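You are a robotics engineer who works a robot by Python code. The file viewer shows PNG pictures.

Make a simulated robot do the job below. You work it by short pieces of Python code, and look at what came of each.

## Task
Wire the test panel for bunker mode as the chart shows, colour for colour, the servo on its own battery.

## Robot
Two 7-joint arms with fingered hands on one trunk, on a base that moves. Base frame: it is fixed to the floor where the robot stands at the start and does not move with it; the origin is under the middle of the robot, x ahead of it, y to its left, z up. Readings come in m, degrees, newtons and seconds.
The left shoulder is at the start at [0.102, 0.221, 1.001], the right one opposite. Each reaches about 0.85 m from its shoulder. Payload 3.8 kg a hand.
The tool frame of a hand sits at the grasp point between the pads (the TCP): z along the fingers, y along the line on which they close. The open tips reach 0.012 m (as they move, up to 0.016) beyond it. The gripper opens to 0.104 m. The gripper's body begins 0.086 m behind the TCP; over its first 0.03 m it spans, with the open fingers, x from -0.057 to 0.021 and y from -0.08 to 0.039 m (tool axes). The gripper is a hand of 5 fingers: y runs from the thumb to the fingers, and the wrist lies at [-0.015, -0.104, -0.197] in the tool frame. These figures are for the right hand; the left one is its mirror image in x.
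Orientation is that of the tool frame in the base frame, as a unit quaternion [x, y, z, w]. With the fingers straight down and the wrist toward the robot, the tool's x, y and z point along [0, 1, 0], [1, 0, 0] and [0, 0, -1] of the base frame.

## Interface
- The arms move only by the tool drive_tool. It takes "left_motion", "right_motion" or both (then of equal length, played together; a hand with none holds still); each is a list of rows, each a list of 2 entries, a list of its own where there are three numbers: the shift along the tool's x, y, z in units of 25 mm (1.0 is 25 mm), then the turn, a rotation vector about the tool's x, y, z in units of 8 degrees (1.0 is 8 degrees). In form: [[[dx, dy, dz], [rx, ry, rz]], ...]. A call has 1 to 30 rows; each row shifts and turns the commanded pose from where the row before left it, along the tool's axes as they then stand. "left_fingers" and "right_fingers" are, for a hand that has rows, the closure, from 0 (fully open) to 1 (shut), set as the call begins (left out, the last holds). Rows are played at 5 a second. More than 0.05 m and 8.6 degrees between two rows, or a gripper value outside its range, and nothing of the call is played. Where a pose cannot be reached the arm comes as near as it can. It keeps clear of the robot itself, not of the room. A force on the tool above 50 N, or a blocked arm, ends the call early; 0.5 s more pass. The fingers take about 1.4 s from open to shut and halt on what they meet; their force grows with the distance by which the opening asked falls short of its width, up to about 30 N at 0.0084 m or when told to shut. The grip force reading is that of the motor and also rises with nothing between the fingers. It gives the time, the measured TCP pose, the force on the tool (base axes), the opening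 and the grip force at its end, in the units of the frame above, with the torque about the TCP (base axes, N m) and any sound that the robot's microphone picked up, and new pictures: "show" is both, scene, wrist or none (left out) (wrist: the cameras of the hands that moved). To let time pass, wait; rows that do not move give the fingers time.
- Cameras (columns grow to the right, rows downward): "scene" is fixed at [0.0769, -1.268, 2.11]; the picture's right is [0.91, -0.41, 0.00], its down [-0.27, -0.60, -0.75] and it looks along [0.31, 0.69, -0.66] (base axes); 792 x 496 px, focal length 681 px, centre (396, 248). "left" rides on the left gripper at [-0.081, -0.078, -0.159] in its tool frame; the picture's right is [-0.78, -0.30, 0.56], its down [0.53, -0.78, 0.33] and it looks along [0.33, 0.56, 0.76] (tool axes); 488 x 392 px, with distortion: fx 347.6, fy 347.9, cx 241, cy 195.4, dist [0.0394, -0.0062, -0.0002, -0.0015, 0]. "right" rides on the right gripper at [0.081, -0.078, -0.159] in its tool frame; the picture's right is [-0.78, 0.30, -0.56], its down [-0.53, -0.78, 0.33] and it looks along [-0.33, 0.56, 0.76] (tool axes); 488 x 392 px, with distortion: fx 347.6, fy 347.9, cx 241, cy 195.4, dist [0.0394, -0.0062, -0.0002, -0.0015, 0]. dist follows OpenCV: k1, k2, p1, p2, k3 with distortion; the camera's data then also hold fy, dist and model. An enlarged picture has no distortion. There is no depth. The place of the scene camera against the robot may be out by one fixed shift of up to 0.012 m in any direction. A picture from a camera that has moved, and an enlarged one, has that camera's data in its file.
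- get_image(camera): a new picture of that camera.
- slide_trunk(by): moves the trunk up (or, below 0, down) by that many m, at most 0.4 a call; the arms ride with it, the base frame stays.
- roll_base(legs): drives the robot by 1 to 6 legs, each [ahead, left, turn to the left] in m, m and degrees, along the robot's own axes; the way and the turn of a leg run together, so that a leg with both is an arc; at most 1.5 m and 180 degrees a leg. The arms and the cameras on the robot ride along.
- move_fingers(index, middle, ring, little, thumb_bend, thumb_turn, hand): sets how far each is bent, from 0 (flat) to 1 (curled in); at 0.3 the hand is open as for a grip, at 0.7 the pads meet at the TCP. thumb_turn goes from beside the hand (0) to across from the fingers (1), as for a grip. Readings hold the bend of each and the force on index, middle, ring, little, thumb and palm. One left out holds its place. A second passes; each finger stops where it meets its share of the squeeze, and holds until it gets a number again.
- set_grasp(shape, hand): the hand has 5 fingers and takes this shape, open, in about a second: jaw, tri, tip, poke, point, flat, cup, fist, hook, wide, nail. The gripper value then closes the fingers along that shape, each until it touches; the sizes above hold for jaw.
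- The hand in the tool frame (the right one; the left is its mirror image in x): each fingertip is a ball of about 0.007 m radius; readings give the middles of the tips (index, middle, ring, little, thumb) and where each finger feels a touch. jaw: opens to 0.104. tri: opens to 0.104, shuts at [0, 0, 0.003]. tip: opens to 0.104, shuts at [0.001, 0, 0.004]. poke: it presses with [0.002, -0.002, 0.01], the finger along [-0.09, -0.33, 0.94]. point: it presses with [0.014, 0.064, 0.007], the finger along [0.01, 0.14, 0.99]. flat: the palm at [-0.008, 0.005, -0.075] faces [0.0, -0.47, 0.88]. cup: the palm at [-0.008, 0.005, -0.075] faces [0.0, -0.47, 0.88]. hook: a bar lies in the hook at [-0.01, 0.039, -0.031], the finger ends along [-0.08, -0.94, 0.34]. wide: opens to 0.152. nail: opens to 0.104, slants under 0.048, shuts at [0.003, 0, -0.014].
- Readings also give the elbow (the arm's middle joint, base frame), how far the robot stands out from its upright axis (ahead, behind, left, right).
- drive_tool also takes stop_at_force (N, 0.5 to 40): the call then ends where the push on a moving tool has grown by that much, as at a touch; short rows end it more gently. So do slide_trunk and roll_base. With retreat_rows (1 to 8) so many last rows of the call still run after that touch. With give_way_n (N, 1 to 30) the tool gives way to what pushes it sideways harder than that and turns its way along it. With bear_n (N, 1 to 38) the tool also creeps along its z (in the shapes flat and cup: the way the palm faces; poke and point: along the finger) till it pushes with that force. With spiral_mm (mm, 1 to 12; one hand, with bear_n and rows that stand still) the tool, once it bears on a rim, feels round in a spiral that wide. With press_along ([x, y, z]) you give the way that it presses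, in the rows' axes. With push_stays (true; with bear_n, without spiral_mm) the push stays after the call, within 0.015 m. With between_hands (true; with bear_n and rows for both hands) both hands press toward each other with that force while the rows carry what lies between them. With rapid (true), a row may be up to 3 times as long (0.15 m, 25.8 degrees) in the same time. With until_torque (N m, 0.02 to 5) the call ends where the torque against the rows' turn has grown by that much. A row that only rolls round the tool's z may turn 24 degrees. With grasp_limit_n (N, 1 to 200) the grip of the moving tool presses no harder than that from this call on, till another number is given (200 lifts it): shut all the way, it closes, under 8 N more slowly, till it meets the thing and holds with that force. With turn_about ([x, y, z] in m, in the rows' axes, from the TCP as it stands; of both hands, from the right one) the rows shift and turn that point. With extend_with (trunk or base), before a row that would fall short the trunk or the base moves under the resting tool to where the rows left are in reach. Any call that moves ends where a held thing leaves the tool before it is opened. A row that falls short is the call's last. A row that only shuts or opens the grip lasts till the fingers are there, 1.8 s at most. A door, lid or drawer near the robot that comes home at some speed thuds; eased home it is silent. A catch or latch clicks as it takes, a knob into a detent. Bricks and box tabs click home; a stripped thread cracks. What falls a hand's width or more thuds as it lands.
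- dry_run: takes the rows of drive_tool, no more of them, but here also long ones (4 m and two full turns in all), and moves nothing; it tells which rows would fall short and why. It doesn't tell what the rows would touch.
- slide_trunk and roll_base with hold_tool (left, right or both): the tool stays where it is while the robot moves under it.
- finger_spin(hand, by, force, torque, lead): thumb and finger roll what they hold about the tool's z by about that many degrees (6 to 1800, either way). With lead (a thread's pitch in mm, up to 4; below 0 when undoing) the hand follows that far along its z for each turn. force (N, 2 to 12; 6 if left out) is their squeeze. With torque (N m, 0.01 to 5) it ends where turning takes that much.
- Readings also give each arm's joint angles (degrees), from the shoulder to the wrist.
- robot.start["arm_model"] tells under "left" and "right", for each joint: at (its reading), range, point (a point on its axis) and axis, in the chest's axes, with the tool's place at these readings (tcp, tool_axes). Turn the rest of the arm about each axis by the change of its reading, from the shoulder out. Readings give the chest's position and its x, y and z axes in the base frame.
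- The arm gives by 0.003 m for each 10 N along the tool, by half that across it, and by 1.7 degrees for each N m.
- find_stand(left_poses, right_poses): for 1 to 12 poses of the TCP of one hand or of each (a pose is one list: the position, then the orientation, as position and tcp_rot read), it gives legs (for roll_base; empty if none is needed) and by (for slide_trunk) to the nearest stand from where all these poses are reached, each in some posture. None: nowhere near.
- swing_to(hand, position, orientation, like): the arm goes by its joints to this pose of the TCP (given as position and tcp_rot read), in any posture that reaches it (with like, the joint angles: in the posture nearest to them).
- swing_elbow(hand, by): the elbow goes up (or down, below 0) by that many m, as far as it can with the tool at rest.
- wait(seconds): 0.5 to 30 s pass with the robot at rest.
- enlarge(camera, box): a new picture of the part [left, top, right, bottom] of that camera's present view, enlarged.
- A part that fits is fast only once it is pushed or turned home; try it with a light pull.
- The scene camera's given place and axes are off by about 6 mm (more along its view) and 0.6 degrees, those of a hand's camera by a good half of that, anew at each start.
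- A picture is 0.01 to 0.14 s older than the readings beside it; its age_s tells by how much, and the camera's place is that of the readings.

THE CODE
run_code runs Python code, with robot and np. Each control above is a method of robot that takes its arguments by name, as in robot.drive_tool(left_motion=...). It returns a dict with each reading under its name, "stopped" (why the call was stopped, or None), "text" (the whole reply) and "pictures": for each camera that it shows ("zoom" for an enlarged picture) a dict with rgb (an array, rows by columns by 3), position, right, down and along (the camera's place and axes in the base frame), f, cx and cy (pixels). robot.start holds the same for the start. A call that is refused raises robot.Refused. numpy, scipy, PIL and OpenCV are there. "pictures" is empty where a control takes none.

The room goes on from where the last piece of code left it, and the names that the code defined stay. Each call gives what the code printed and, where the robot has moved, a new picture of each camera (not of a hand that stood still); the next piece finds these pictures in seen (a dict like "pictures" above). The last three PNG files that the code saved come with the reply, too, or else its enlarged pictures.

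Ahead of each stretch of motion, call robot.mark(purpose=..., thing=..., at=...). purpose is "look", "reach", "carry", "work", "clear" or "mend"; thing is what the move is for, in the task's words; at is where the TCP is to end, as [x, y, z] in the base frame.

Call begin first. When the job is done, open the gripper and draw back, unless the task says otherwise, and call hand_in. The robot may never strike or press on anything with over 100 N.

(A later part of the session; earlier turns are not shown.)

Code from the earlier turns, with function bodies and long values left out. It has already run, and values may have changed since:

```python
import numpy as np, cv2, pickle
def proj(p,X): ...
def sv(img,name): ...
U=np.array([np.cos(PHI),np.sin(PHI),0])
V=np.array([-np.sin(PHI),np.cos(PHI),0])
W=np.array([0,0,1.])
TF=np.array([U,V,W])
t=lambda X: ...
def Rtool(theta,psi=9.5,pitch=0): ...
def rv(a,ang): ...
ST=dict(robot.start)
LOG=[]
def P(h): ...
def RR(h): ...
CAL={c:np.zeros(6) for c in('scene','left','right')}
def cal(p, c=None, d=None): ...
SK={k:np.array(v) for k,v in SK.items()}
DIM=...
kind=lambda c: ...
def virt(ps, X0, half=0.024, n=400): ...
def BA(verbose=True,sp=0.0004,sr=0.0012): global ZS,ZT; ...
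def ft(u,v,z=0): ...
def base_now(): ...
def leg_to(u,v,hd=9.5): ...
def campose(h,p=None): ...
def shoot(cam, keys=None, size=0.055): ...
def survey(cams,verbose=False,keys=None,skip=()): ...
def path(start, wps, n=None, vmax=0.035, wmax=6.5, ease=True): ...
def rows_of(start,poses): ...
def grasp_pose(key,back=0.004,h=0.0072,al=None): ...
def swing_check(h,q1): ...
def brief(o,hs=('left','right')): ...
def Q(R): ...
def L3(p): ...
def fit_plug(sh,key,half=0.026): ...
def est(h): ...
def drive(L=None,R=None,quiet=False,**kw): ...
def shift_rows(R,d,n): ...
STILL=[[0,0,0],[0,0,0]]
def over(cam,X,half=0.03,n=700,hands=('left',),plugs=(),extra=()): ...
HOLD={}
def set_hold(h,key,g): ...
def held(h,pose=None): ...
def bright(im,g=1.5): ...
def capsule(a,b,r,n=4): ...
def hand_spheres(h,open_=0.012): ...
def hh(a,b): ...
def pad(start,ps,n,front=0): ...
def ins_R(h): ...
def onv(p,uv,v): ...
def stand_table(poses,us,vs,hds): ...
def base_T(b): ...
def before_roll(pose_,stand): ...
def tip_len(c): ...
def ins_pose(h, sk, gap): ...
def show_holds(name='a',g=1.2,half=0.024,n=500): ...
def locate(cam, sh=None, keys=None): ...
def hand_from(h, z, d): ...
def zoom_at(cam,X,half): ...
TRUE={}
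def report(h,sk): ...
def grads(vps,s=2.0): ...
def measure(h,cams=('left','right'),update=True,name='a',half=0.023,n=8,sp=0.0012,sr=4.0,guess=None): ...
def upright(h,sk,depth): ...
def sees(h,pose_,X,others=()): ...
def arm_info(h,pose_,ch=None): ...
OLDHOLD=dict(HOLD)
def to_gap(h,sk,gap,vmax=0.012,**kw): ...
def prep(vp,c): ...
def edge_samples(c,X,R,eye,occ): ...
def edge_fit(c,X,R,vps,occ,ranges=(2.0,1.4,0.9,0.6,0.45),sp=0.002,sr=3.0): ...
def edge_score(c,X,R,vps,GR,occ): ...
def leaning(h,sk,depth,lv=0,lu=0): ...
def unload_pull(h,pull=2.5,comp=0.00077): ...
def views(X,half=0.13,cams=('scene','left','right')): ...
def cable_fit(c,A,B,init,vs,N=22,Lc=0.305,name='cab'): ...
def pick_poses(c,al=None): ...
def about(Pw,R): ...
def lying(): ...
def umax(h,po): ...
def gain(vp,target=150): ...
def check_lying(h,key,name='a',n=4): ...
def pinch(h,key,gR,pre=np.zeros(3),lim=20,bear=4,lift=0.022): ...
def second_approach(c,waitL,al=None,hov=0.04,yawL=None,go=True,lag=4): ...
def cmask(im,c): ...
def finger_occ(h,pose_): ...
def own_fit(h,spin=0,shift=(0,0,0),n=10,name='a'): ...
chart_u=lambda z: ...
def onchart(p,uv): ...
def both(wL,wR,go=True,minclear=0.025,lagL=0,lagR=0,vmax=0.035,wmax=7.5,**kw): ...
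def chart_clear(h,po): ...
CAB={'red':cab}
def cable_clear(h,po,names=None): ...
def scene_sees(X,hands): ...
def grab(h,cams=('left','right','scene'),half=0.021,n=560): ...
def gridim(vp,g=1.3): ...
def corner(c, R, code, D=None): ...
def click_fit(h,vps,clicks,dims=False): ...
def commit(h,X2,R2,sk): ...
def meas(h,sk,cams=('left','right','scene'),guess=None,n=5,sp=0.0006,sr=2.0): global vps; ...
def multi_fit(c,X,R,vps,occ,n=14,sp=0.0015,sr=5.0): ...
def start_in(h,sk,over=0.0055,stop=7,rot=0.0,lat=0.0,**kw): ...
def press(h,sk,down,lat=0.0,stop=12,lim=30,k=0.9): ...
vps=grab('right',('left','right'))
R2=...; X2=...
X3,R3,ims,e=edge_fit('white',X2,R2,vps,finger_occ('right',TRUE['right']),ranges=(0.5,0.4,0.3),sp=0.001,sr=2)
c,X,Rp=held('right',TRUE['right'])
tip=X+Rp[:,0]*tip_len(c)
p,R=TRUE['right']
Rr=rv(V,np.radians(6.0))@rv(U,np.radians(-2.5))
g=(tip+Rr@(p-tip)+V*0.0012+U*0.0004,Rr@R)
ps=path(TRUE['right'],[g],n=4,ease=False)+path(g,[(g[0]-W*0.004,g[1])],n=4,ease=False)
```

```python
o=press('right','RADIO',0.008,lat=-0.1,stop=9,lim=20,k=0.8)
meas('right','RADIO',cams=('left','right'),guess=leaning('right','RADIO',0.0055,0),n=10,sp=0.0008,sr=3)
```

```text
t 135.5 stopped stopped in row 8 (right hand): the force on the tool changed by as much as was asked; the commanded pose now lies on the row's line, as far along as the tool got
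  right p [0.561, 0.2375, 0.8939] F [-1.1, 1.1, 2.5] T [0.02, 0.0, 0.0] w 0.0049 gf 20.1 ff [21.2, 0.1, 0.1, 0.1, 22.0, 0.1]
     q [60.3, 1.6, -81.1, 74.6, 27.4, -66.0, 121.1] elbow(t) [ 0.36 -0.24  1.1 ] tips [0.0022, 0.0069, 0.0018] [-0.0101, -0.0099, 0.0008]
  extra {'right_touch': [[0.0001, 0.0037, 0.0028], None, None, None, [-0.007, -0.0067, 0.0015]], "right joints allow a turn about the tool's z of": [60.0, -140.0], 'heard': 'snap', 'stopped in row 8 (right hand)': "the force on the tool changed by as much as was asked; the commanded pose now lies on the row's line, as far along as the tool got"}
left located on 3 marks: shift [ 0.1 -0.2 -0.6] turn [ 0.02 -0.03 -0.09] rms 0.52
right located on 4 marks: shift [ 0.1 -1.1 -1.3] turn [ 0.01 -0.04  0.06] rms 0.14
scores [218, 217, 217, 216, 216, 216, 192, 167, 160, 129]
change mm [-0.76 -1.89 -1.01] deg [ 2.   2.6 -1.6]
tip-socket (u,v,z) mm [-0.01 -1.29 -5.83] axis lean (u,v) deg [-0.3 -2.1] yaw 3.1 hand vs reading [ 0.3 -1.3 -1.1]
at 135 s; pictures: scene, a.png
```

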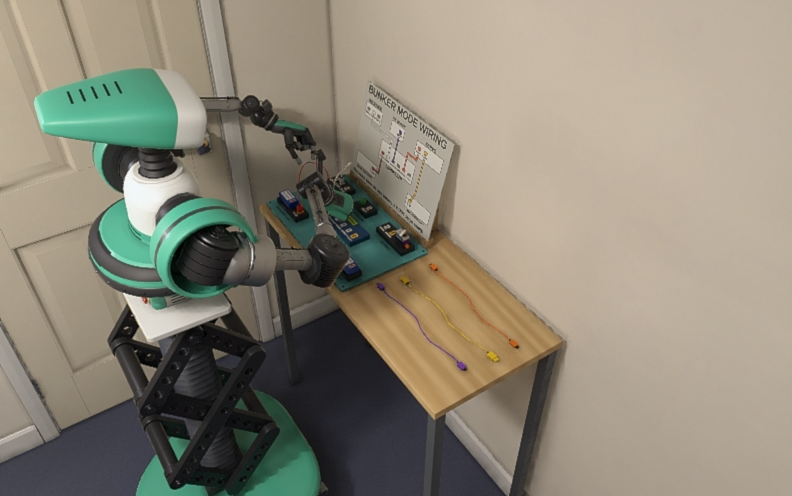

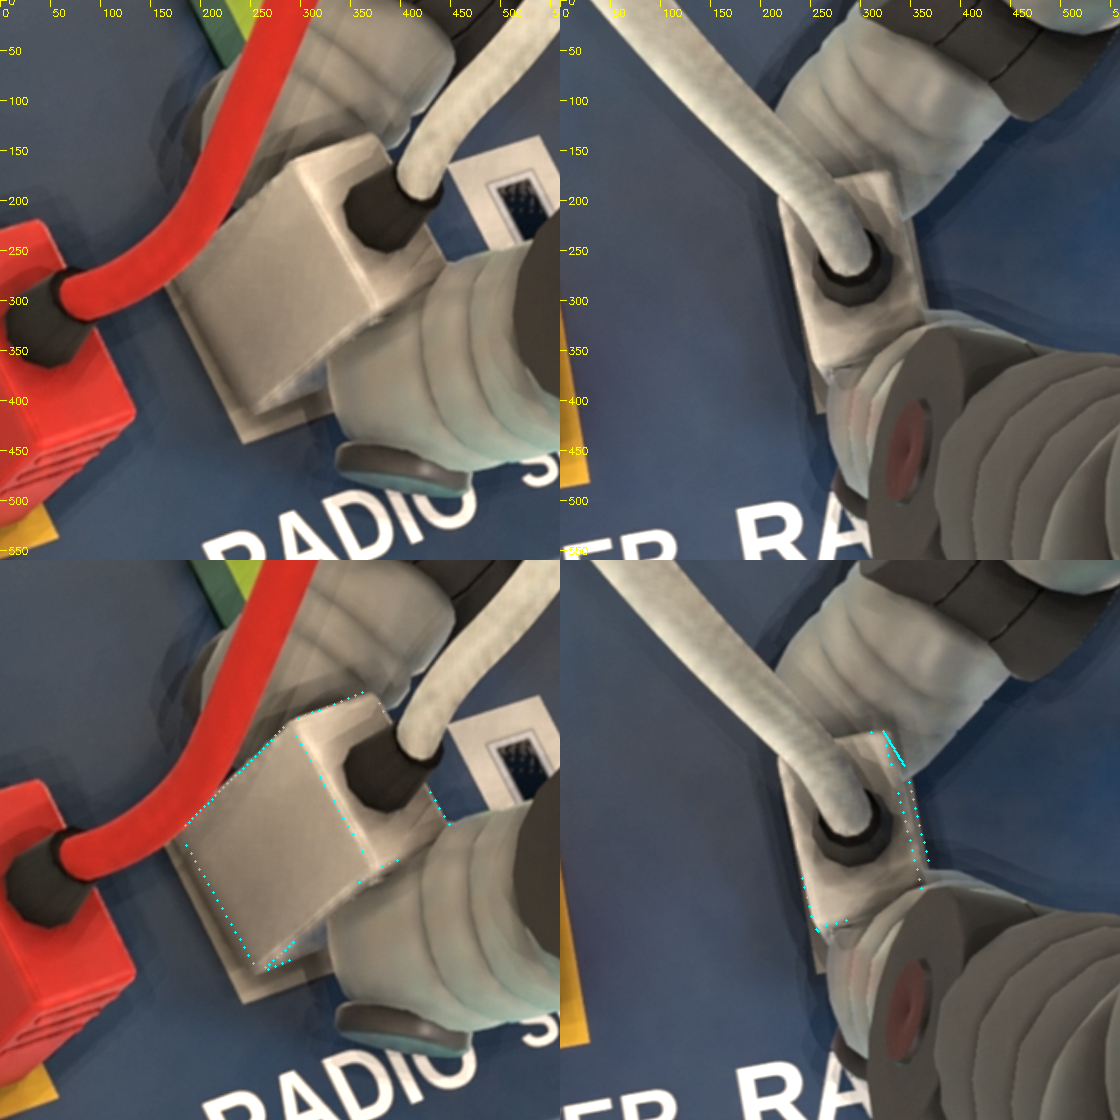

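```python
def unload_pull(h,pull=2.0,comp=0.00077,lim=14):
    F=np.array(ST[h+'_ft_force']); d=np.array([F[0]*0.0002,F[1]*0.0002,(F[2]+pull)*comp])
    n=max(2,int(np.ceil(np.linalg.norm(d)/0.003))); rows=shift_rows(TRUE[h][1],d,n)+[STILL]*2
    return drive(**{h[0].upper():rows},grasp_limit_n=lim)
o=unload_pull('right',pull=2.5)
meas('right','RADIO',cams=('left','right'),guess=leaning('right','RADIO',0.0057,0),n=4,sp=0.0005,sr=2)
vs=views(ft(0.66,0.19,0.95),0.12)
cab=cable_fit('white',SK['CH2']+W*0.026,SK['RADIO']+W*0.026,[ft(0.705,0.24,0.955),ft(0.70,0.18,0.985),ft(0.64,0.145,0.97)],vs); print(np.array([t(p) for p in cab[::2]]).round(3))
```

```text
t 136.7 stopped None
  right p [0.5624, 0.2354, 0.8949] F [-0.2, 0.5, -2.0] T [0.01, -0.03, 0.05] w 0.0062 gf 11.3 ff [12.4, 0.0, 0.1, 0.0, 12.3, 0.0]
     q [60.6, 1.4, -81.2, 74.7, 27.3, -66.8, 120.9] elbow(t) [ 0.36 -0.24  1.1 ] tips [0.0009, 0.0094, 0.0044] [-0.0071, -0.0107, 0.0022]
  extra {'left_mean force': [0.01, -0.14, 0.12], 'right_mean force': [-0.95, 0.77, -1.24], 'right_touch': [[0.0003, 0.0066, 0.004], None, None, None, [-0.0052, -0.0056, 0.0022]], "right joints allow a turn about the tool's z of": [60.0, -140.0]}
left located on 3 marks: shift [ 0.1 -0.2 -0.5] turn [ 0.02 -0.04 -0.1 ] rms 0.64
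right located on 4 marks: shift [-0.3 -2.2 -0.8] turn [ 0.01 -0.06 -0.07] rms 0.22
scores [198, 189, 161, 148]
change mm [ 0.66  0.94 -0.71] deg [ 0.9 13.1 -9.9]
tip-socket (u,v,z) mm [-2.85 -0.54 -4.89] axis lean (u,v) deg [-13.3  -0.7] yaw -6.5 hand vs reading [-0.3 -1.6 -0.6]
[[0.688 0.263 0.903]
 [0.692 0.257 0.932]
 [0.705 0.239 0.953]
 [0.712 0.217 0.971]
 [0.705 0.195 0.99 ]
 [0.685 0.179 1.005]
 [0.658 0.168 1.009]
 [0.634 0.158 0.995]
 [0.616 0.151 0.972]
 [0.602 0.15  0.945]
 [0.591 0.147 0.917]]
at 137 s; pictures: scene, a.png, cab.png
```

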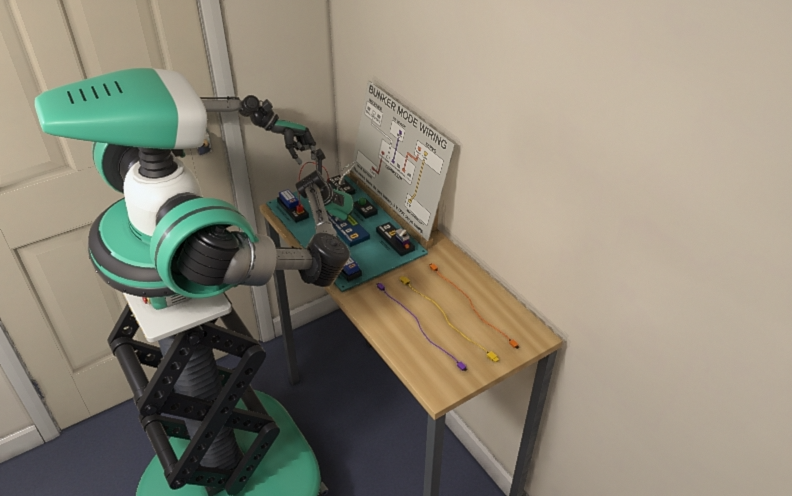

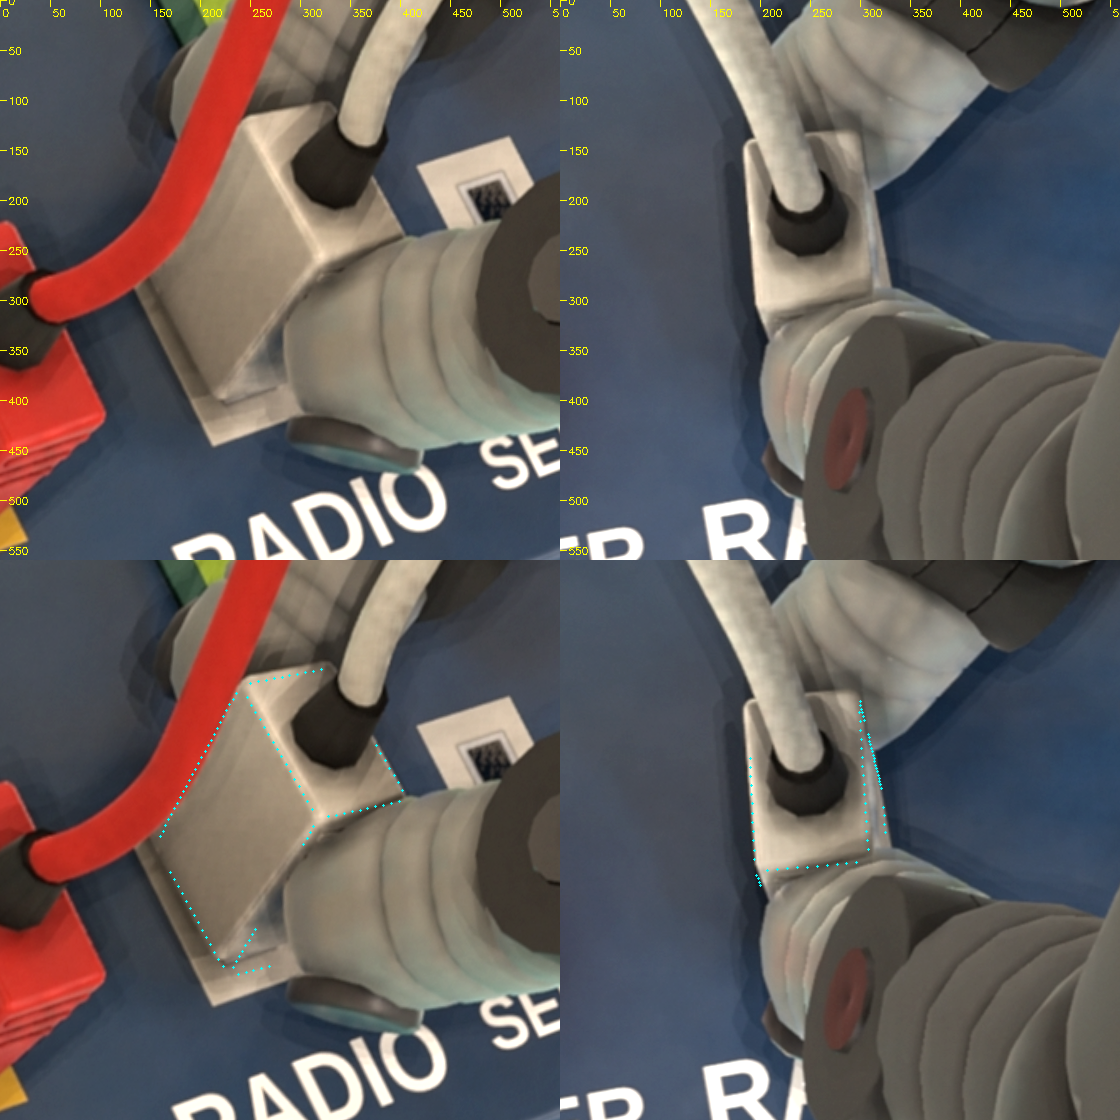

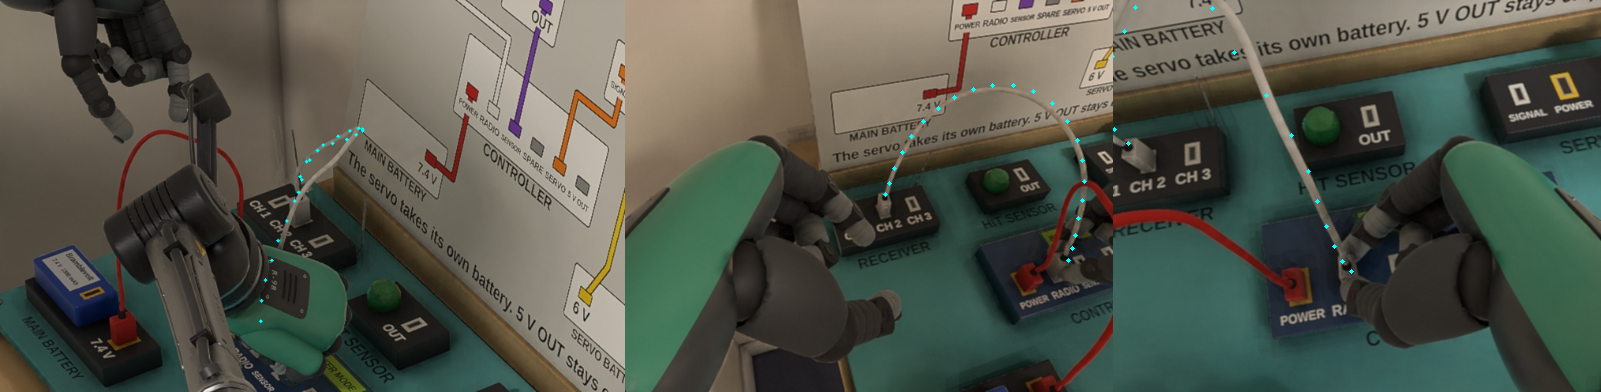

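```python
CAB['white']=cab
restR=(ft(0.53,-0.03,1.02),Rtool(-10))
robot.mark(purpose='clear',thing='white plug in controller RADIO',at=L3(restR[0]))
o=drive(R=[STILL]*2,right_fingers=0.73)
def seat(sk,c,cams=('left','right','scene'),n=5,name='a',hands=('left','right')):
    X=SK[sk]+W*(0.0105 if kind(c)=='small' else 0.010); R=np.array([-W,U,np.cross(-W,U)]).T; vs=[]
    for cam in cams:
        z=zoom_at(cam,X,0.021)
        if z is None: continue
        d=locate(cam)[0] if cam!='scene' else CAL['scene']; vs.append(virt([cal(z,cam,d)],X,0.021,480))
    Cs=[];rs_=[]
    for h in hands:
        p,Rh=est(h); S=hand_spheres(h,max(0.006,ST[h+'_gripper_width']+0.003)); Cs.append(p+S[0][:-1]@Rh.T); rs_.append(S[1][:-1]+0.001)
    X2,R2,ims,e=multi_fit(c,X,R,vs,(np.vstack(Cs),np.concatenate(rs_)),n,0.0004,1.5)
    b=X2+R2[:,0]*0.01; print(sk,c,'body bottom over socket (u,v,z) mm',(t(b-SK[sk])*1e3).round(2),'lean',np.degrees(t(R2[:,0])[:2]).round(1),'yaw %.1f'%np.degrees(R2[:,1]@V))
    sv(np.vstack([np.hstack([bright(v['rgb'],1.25) for v in vs]),np.hstack(ims)]) if len(ims)==len(vs) else np.hstack([bright(v['rgb'],1.25) for v in vs]),name)
seat('RADIO','white',('left','right')); seat('CH2','white',name='b')
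```

```text
t 138.7 stopped None
  right p [0.5625, 0.2358, 0.8962] F [1.3, -0.4, -0.7] T [-0.01, -0.03, 0.04] w 0.0294 gf 0.1 ff [0.1, 0.0, 0.0, 0.1, 0.0, 0.0]
     q [60.6, 1.4, -81.1, 74.8, 27.4, -66.9, 120.9] elbow(t) [ 0.36 -0.24  1.1 ] tips [0.0006, 0.0223, 0.0037] [0.0002, -0.022, 0.0029]
  extra {'left_mean force': [-0.22, -0.1, 0.06], 'right_mean force': [-0.23, 0.09, -0.13], "right joints allow a turn about the tool's z of": [60.0, -140.0]}
left located on 3 marks: shift [ 0.1 -0.1 -0.4] turn [ 0.02 -0.04 -0.13] rms 0.69
right located on 4 marks: shift [ 0.9 -2.  -0.8] turn [-0.02 -0.01  0.03] rms 0.24
scores [150, 149, 110, 106, 104]
RADIO white body bottom over socket (u,v,z) mm [-0.46 -0.86  0.44] lean [-5.1 -1.3] yaw -2.6
left located on 3 marks: shift [ 0.1 -0.1 -0.4] turn [ 0.02 -0.04 -0.12] rms 0.69
right located on 4 marks: shift [ 0.9 -2.  -0.7] turn [-0.02 -0.01  0.03] rms 0.25
scores [454, 453, 442, 422, 420]
CH2 white body bottom over socket (u,v,z) mm [0.27 0.17 0.36] lean [0.9 1. ] yaw -3.1
at 139 s; pictures: scene, right, a.png, b.png
```

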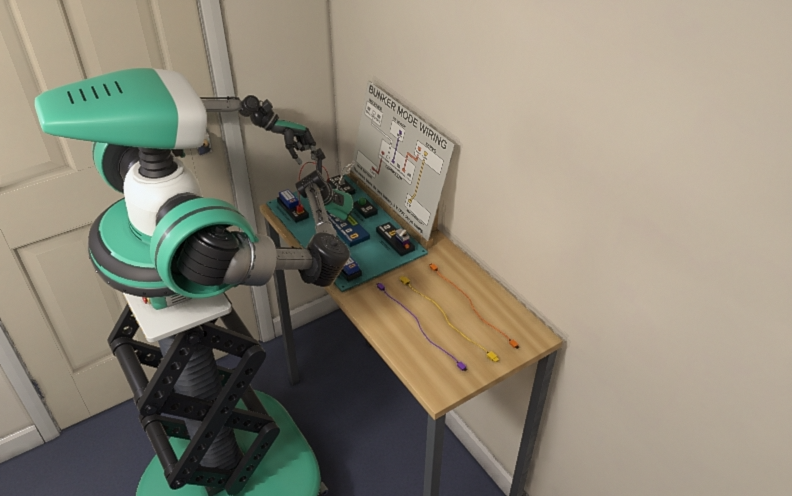

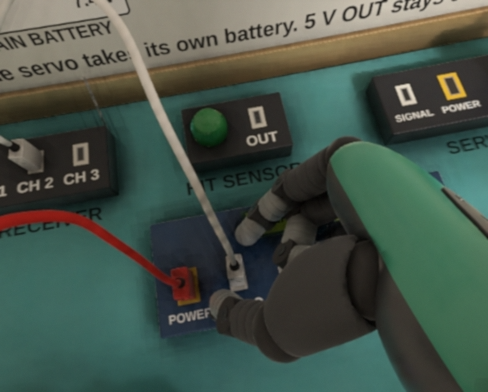

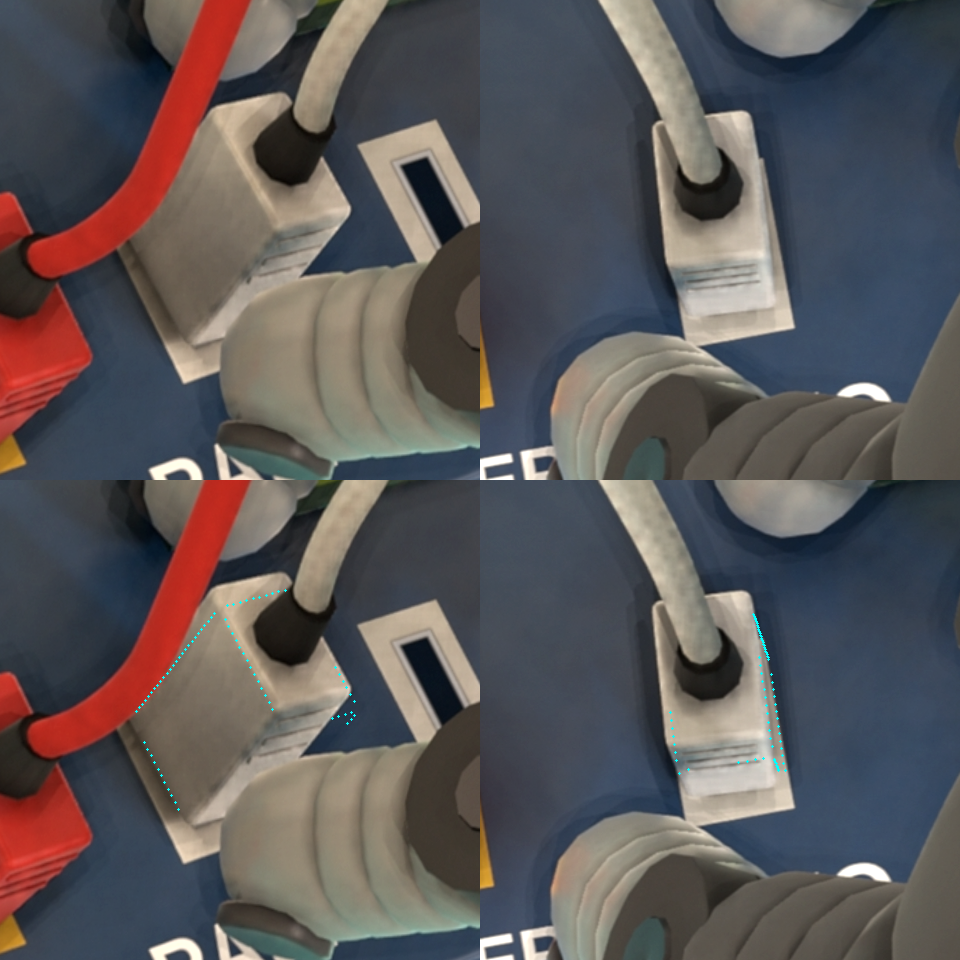

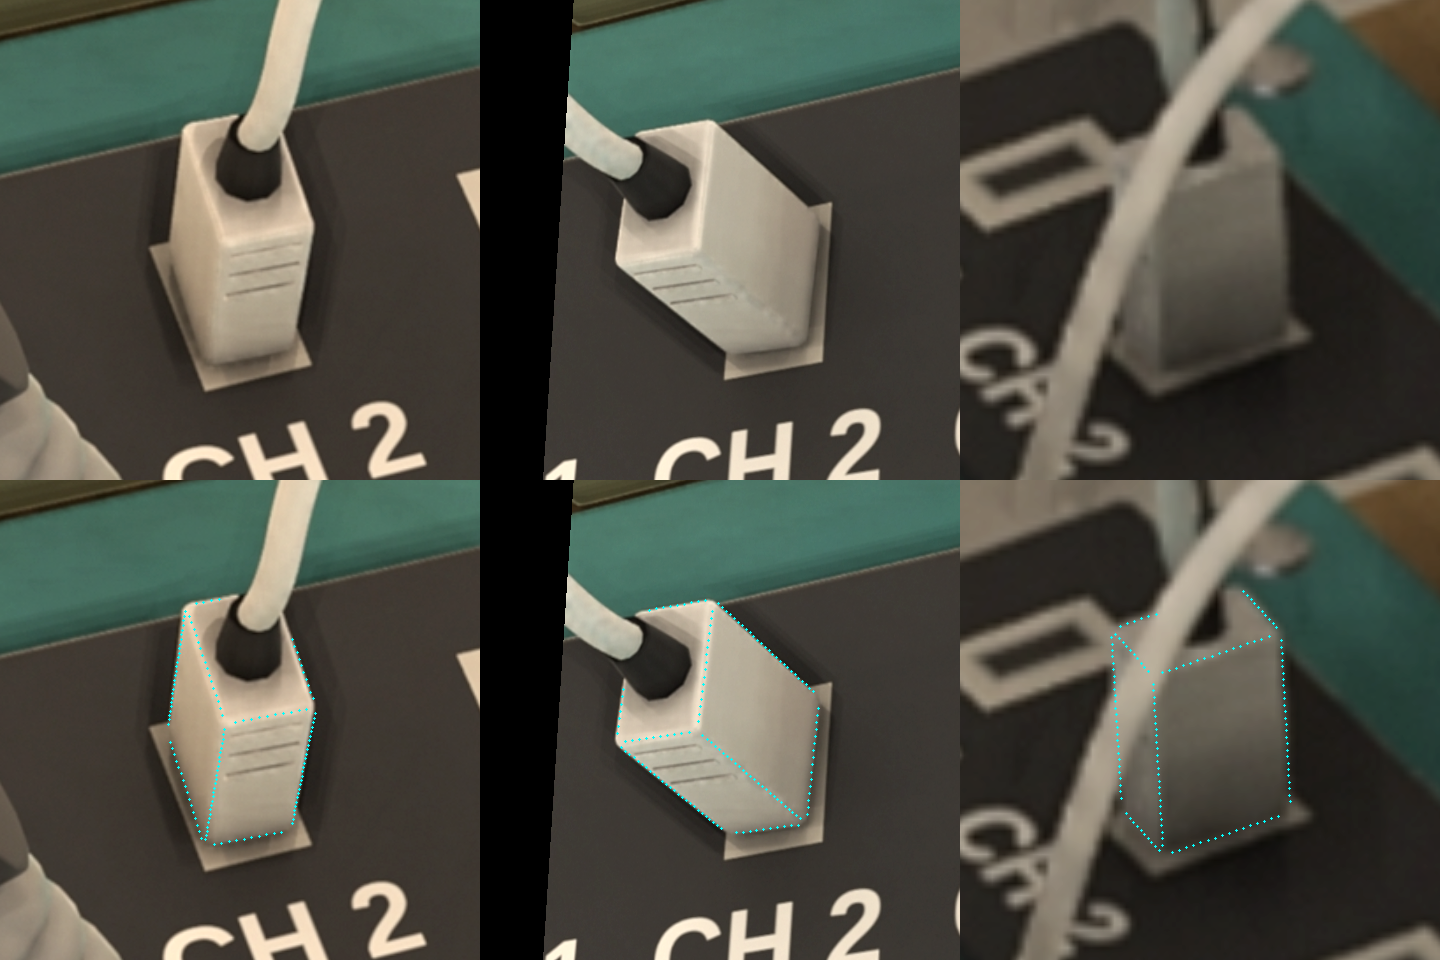

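```python
def seat_views(sk,c,cams):
    X=SK[sk]+W*(0.0105 if kind(c)=='small' else 0.010); vs=[]
    for cam in cams:
        z=zoom_at(cam,X,0.021); d=locate(cam)[0] if cam!='scene' else CAL['scene']; vs.append(virt([cal(z,cam,d)],X,0.021,480))
    return X,vs
X,vs=seat_views('RADIO','white',('left','right'))
TRUE['tmp']=(X,np.array([-W,U,np.cross(-W,U)]).T); HOLD['tmp']=dict(c='white',p=np.zeros(3),R=np.eye(3))
X2,R2,D=click_fit('tmp',vs,[{'T+-':(288,91),'T++':(217,104),'T-+':(272,226),'T--':(352,209),'B-+':(193,346)},{'T++':(172,118),'T+-':(270,110),'T-+':(187,264),'T--':(288,255),'B-+':(207,318),'B--':(296,308)}])
def rep2(X2,R2,sk):
    b=X2+R2[:,0]*0.01; print(sk,'body bottom (u,v,z) mm',(t(b-SK[sk])*1e3).round(2),'lean',np.degrees(t(R2[:,0])[:2]).round(1),'yaw %.1f'%np.degrees(R2[:,1]@V*np.sign(R2[:,1]@U)))
rep2(X2,R2,'RADIO')
X3,R3,ims,e=edge_fit('white',X2,R2,vs,(np.zeros((1,3)),np.zeros(1)),ranges=(0.4,0.3),sp=0.001,sr=2); rep2(X3,R3,'RADIO'); sv(np.hstack(ims),'a'); del HOLD['tmp']
print([proj(v,SK['RADIO']+U*a*0.008+V*b*0.00505)[0].round(0) for v in vs for a in(-1,1) for b in(-1,1)])
```

```text
left located on 3 marks: shift [ 0.1 -0.1 -0.4] turn [ 0.02 -0.04 -0.13] rms 0.69
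right located on 4 marks: shift [ 0.9 -2.  -0.7] turn [-0.02 -0.01  0.03] rms 0.26
click rms mm 0.21 
RADIO body bottom (u,v,z) mm [ 0.31 -0.17  1.43] lean [-8.4  0.2] yaw -5.2
RADIO body bottom (u,v,z) mm [ 0.26 -0.02  1.32] lean [-8.   1.1] yaw -4.2
[array([268., 351.]), array([182., 382.]), array([190., 196.]), array([103., 225.]), array([316., 328.]), array([208., 348.]), array([284., 158.]), array([177., 179.])]
at 139 s; pictures: a.png
```

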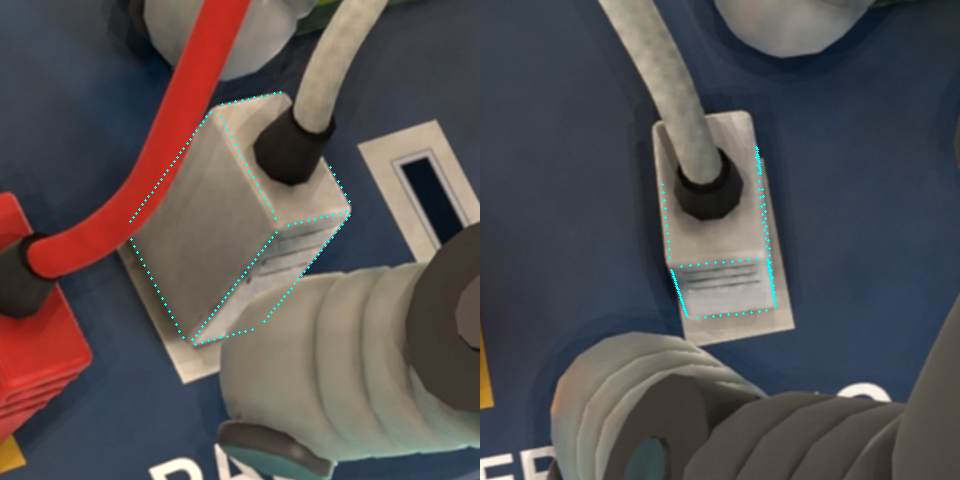

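```python
print(OLDHOLD['right']['p'],OLDHOLD['left']['p'])
def true_pose(h):
    z=robot.enlarge(camera=h,box=[0,0,488,392])['pictures']['zoom']; z['cam']=h; d,_=locate(h); TRUE[h]=hand_from(h,z,d); return TRUE[h]
s0=true_pose('right'); Rg=Rtool(-38); cpt=SK['RADIO']+W*0.0160+U*0.0008-V*0.0005
g=(cpt-Rg@np.array([0,-0.003,0.0035]),Rg)
robot.mark(purpose='mend',thing='white plug in controller RADIO, not fully home',at=L3(g[0]))
ps=path(s0,[g],wmax=7); print([round(cable_clear('right',p),3) for p in ps])
o=drive(R=rows_of(s0,ps))
true_pose('right'); print(t(TRUE['right'][0]-g[0])*1e3)
HOLD['right']=dict(c='white',p=TRUE['right'][1].T@(X3-TRUE['right'][0]),R=TRUE['right'][1].T@R3)
vps=grab('right',('left','right'),half=0.03); sv(np.hstack([gridim(v) for v in vps]),'a')
```

```text
[0.0028 0.0008 0.0068] [-0.0015  0.0003  0.0062]
right located on 4 marks: shift [ 0.9 -2.  -0.7] turn [-0.02 -0.01  0.03] rms 0.25
[np.float64(0.0), np.float64(0.001), np.float64(0.002), np.float64(0.002), np.float64(0.003), np.float64(0.004), np.float64(0.004)]
t 140.4 stopped None
  right p [0.5587, 0.2367, 0.896] F [0.0, 0.6, -0.4] T [-0.02, 0.02, 0.0] w 0.0294 gf 0.0 ff [0.0, 0.1, 0.0, 0.1, 0.0, 0.0]
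     q [62.2, 10.9, -87.9, 81.0, 22.9, -42.2, 103.8] elbow(t) [ 0.36 -0.29  1.1 ] tips [0.0006, 0.0223, 0.0037] [0.0002, -0.022, 0.0029]
  extra {"right joints allow a turn about the tool's z of": [90.0, -100.0]}
right located on 2 marks: shift [-0.8 -0.1 -0.1] turn [ 0.01  0.02 -0.03] rms 0.33
[-0.6739  0.653   0.3364]
left located on 4 marks: shift [ 0.5  0.1 -1.2] turn [-0.01 -0.12 -0.12] rms 0.55
right located on 2 marks: shift [-0.8 -0.1 -0.1] turn [ 0.01  0.02 -0.03] rms 0.34
at 140 s; pictures: scene, right, a.png
```

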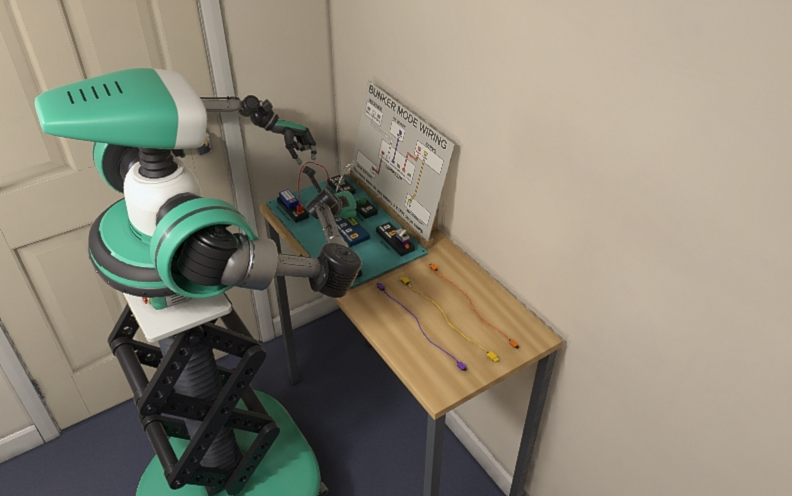

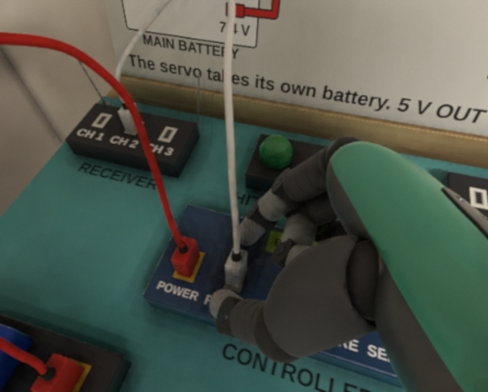

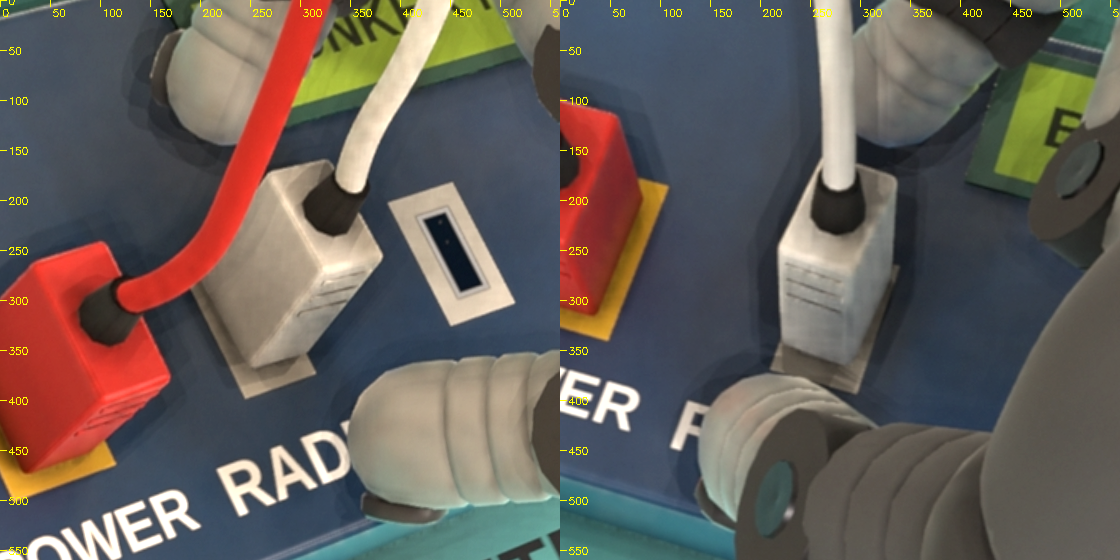

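```python
import inspect
print(HOLD, DIM)
print(TRUE['right'][0], est('right')[0], ST['right_fingertips'], ST['right_gripper_width'])
seat('RADIO','white')
```

```text
{'right': {'c': 'white', 'p': array([-0.0034, -0.0015,  0.0073]), 'R': array([[-0.5909, -0.1445, -0.7937],
       [-0.1389,  0.9874, -0.0763],
       [ 0.7947,  0.0652, -0.6035]])}} {'big': {'L': 0.02, 'w': 0.016, 't': 0.009, 'tl': 0.008, 'tw': 0.012, 'tt': 0.0052}, 'small': {'L': np.float64(0.019871074518363455), 'w': np.float64(0.012882172853077618), 't': np.float64(0.008333237343139467), 'tl': np.float64(0.006301516426623044), 'tw': np.float64(0.008009621921474811), 'tt': np.float64(0.0026577011857427182)}}
[0.559  0.2372 0.8961] [0.5595 0.2371 0.8961] [[0.0006, 0.0223, 0.0037], [-0.0086, -0.0048, -0.0472], [-0.0252, -0.0069, -0.0556], [-0.0361, -0.0081, -0.0621], [0.0002, -0.022, 0.0029]] 0.0294
left located on 4 marks: shift [ 0.5  0.1 -1.2] turn [-0.01 -0.12 -0.12] rms 0.54
right located on 2 marks: shift [-0.8 -0.1 -0.1] turn [ 0.01  0.02 -0.03] rms 0.34
scores [260, 222, 131, 118, 116]
RADIO white body bottom over socket (u,v,z) mm [0.47 0.2  1.44] lean [-7.3  0.4] yaw -4.0
at 140 s; pictures: a.png
```

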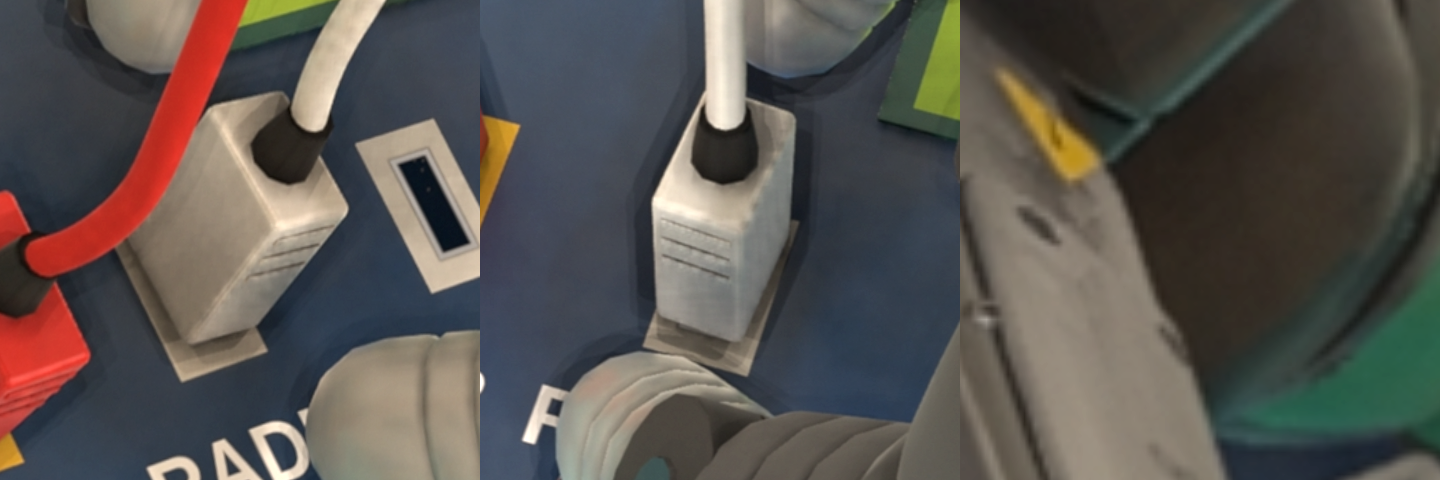

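```python
p,R=true_pose('right'); print(t(p),t(SK['RADIO']), R.T@(SK['RADIO']-p), R.T@(SK['RADIO']+W*0.016-p))
print(t(R[:,1]),t(R[:,2]))
print(t(P('right')),t(campose('right')[0]))
for o in LOG[-8:]:
    print(o.get('clock'),o.get('stopped'),t(np.array(o['right_position'])).round(4),t(np.array(o['right_ft_force'])).round(1),o['right_gripper_width'],o['right_fingertips'][0],o['right_fingertips'][4],o['right_finger forces'])
```

```text
right located on 2 marks: shift [-0.8 -0.1 -0.1] turn [ 0.01  0.02 -0.03] rms 0.35
[0.5905 0.1416 0.8961] [0.5874 0.1436 0.877 ] [-0.0101 -0.0031  0.0163] [-0.0003 -0.0031  0.0037]
[ 1.      0.0009 -0.    ] [-0.0005  0.6125 -0.7904]
[0.5901 0.1412 0.896 ] [0.5913 0.1416 0.8962]
127.5 None [0.5916 0.142  0.9173] [-0.4 -0.1 -0.6] 0.0048 [0.0026, 0.0103, 0.0051] [-0.0075, -0.01, 0.0013] [8.6, 0.0, 0.0, 0.0, 8.5, 0.0]
128.8 None [0.5901 0.1412 0.9022] [ 0.3  0.4 -0.5] 0.0048 [0.0026, 0.0103, 0.0051] [-0.0075, -0.01, 0.0013] [8.7, 0.0, 0.0, 0.0, 8.8, 0.0]
131.0 None [0.5891 0.1397 0.899 ] [-1.6 -0.5  3.8] 0.0071 [0.0039, 0.0073, 0.004] [-0.0088, -0.01, 0.0007] [14.8, 0.1, 0.1, 0.1, 15.4, 0.0]
133.3 None [0.5925 0.1421 0.8961] [-2.9 -3.   7.7] 0.0045 [0.004, 0.0055, 0.0037] [-0.0109, -0.0111, 0.0022] [13.6, 0.0, 0.0, 0.0, 17.2, 0.0]
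135.5 stopped in row 8 (right hand): the force on the tool changed by as much as was asked; the commanded pose now lies on the row's line, as far along as the tool got [0.5925 0.1417 0.8939] [-0.9  1.3  2.5] 0.0049 [0.0022, 0.0069, 0.0018] [-0.0101, -0.0099, 0.0008] [21.2, 0.1, 0.1, 0.1, 22.0, 0.1]
136.7 None [0.5935 0.1393 0.8949] [-0.1  0.5 -2. ] 0.0062 [0.0009, 0.0094, 0.0044] [-0.0071, -0.0107, 0.0022] [12.4, 0.0, 0.1, 0.0, 12.3, 0.0]
138.7 None [0.5937 0.1397 0.8962] [ 1.2 -0.6 -0.7] 0.0294 [0.0006, 0.0223, 0.0037] [0.0002, -0.022, 0.0029] [0.1, 0.0, 0.0, 0.1, 0.0, 0.0]
140.4 None [0.5901 0.1412 0.896 ] [ 0.1  0.6 -0.4] 0.0294 [0.0006, 0.0223, 0.0037] [0.0002, -0.022, 0.0029] [0.0, 0.1, 0.0, 0.1, 0.0, 0.0]
at 140 s; pictures: 1625_zoom.png, 1626_zoom.png, 1627_zoom.png
```

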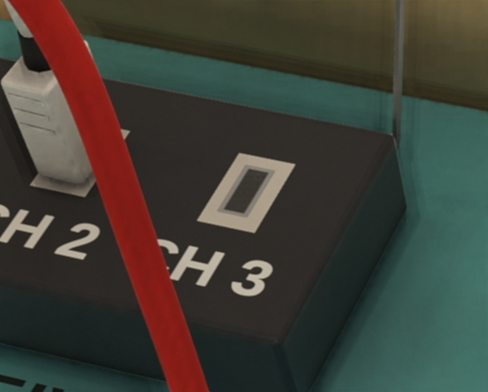

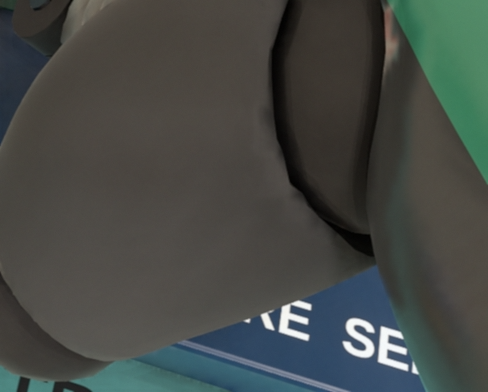

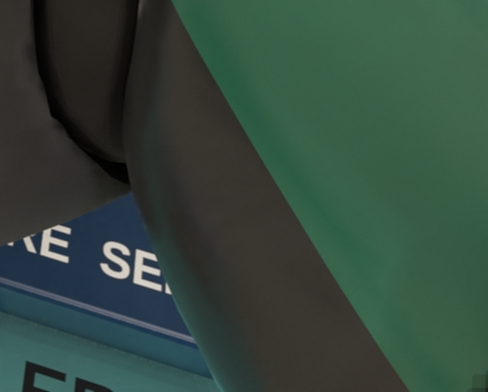

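```python
p,R=TRUE['right']
robot.mark(purpose='mend',thing='white plug in the RADIO socket',at=[float(a) for a in p-U*0.0012-W*0.002])
o=drive(R=shift_rows(R,-U*0.0012,2)+[STILL]*2,right_fingers=1.0,grasp_limit_n=15)
print(t(np.array(o['right_ft_force'])))
meas('right','RADIO',cams=('left','right'),guess=leaning('right','RADIO',0.0052,0,0))
```

```text
t 143.0 stopped None
  right p [0.5585, 0.2372, 0.8947] F [-0.3, -0.5, -0.7] T [-0.01, 0.01, 0.02] w 0.0107 gf 14.9 ff [12.8, 0.1, 0.0, 0.0, 13.1, 0.0]
     q [61.7, 11.0, -87.7, 81.1, 22.1, -42.0, 104.4] elbow(t) [ 0.36 -0.29  1.1 ] tips [0.0028, 0.0124, 0.004] [0.0009, -0.0099, 0.0017]
  extra {'left_mean force': [-0.06, -0.06, 0.23], 'right_mean force': [-0.74, -0.96, 0.09], 'right_touch': [[0.0014, 0.0075, 0.0026], None, None, None, [0.0003, -0.0047, 0.0023]], "right joints allow a turn about the tool's z of": [90.0, -100.0]}
[-0.3784 -0.4436 -0.7   ]
left located on 3 marks: shift [ 0.1 -0.1 -0.5] turn [ 0.02 -0.04 -0.12] rms 0.68
right located on 3 marks: shift [-0.7  0.5 -0.2] turn [ 0.02 -0.03 -0.07] rms 0.53
scores [153, 150, 149, 148, 148]
change mm [-0.44  0.    0.2 ] deg [-0.6 -0.3  3.9]
tip-socket (u,v,z) mm [-1.96  0.22 -4.61] axis lean (u,v) deg [-7.7  0.5] yaw -0.5 hand vs reading [-0.7  0.3  0.3]
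at 143 s; pictures: scene, right, a.png
```

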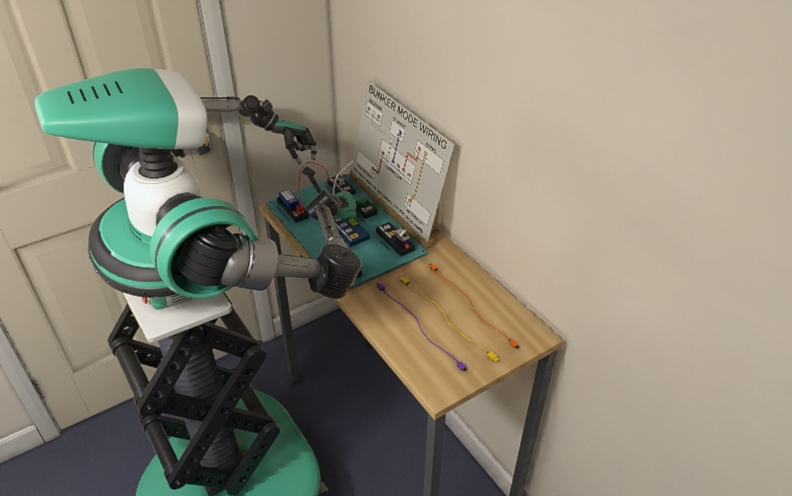

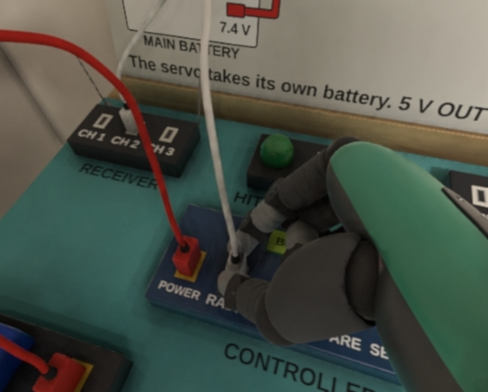

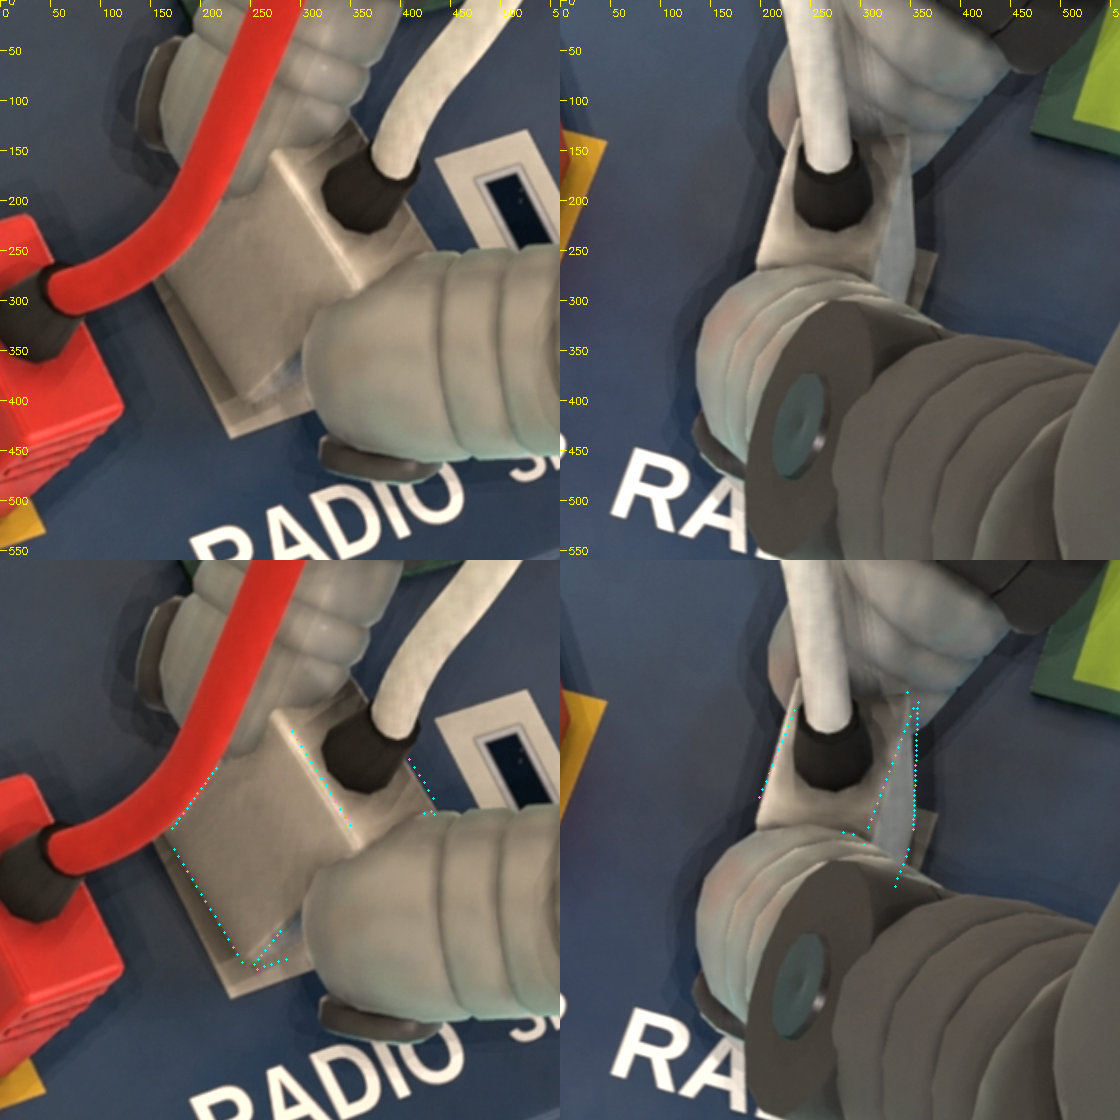

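```python
p,R=TRUE['right']
rows=shift_rows(R,-U*0.001-W*0.001,2)+shift_rows(R,-W*0.011,9)
o=drive(R=rows,stop_at_force=11,grasp_limit_n=25)
print(t(np.array(o['right_ft_force'])))
meas('right','RADIO',cams=('left','right'),guess=leaning('right','RADIO',0.0056,0,0))
```

```text
t 145.8 stopped stopped in row 11 (right hand): the force on the tool changed by as much as was asked; the commanded pose now lies on the row's line, as far along as the tool got
  right p [0.5574, 0.2371, 0.8929] F [0.2, -1.1, 2.1] T [0.0, -0.02, 0.01] w 0.0091 gf 25.0 ff [23.1, 0.0, 0.0, 0.0, 22.8, 0.1]
     q [61.0, 11.0, -87.3, 80.9, 21.5, -41.7, 104.1] elbow(t) [ 0.36 -0.29  1.1 ] tips [0.0006, 0.0116, 0.0031] [0.0019, -0.01, 0.0018]
  extra {'right_touch': [[0.0014, 0.0079, 0.003], None, None, None, [0.0024, -0.0042, 0.0028]], "right joints allow a turn about the tool's z of": [90.0, -100.0], 'stopped in row 11 (right hand)': "the force on the tool changed by as much as was asked; the commanded pose now lies on the row's line, as far along as the tool got"}
[ 0.0157 -1.1179  2.1   ]
left located on 3 marks: shift [ 0.1 -0.2 -0.6] turn [ 0.02 -0.03 -0.09] rms 0.61
right located on 3 marks: shift [-0.6 -0.4  0.7] turn [-0.   -0.09 -0.11] rms 0.64
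scores [119, 115, 111, 108, 101]
change mm [0.36 0.38 0.73] deg [-3.3 -3.2 -0.2]
tip-socket (u,v,z) mm [-1.17 -0.74 -5.96] axis lean (u,v) deg [-4.2 -2.7] yaw -1.0 hand vs reading [-0.4 -0.6  0.9]
at 146 s; pictures: scene, a.png
```

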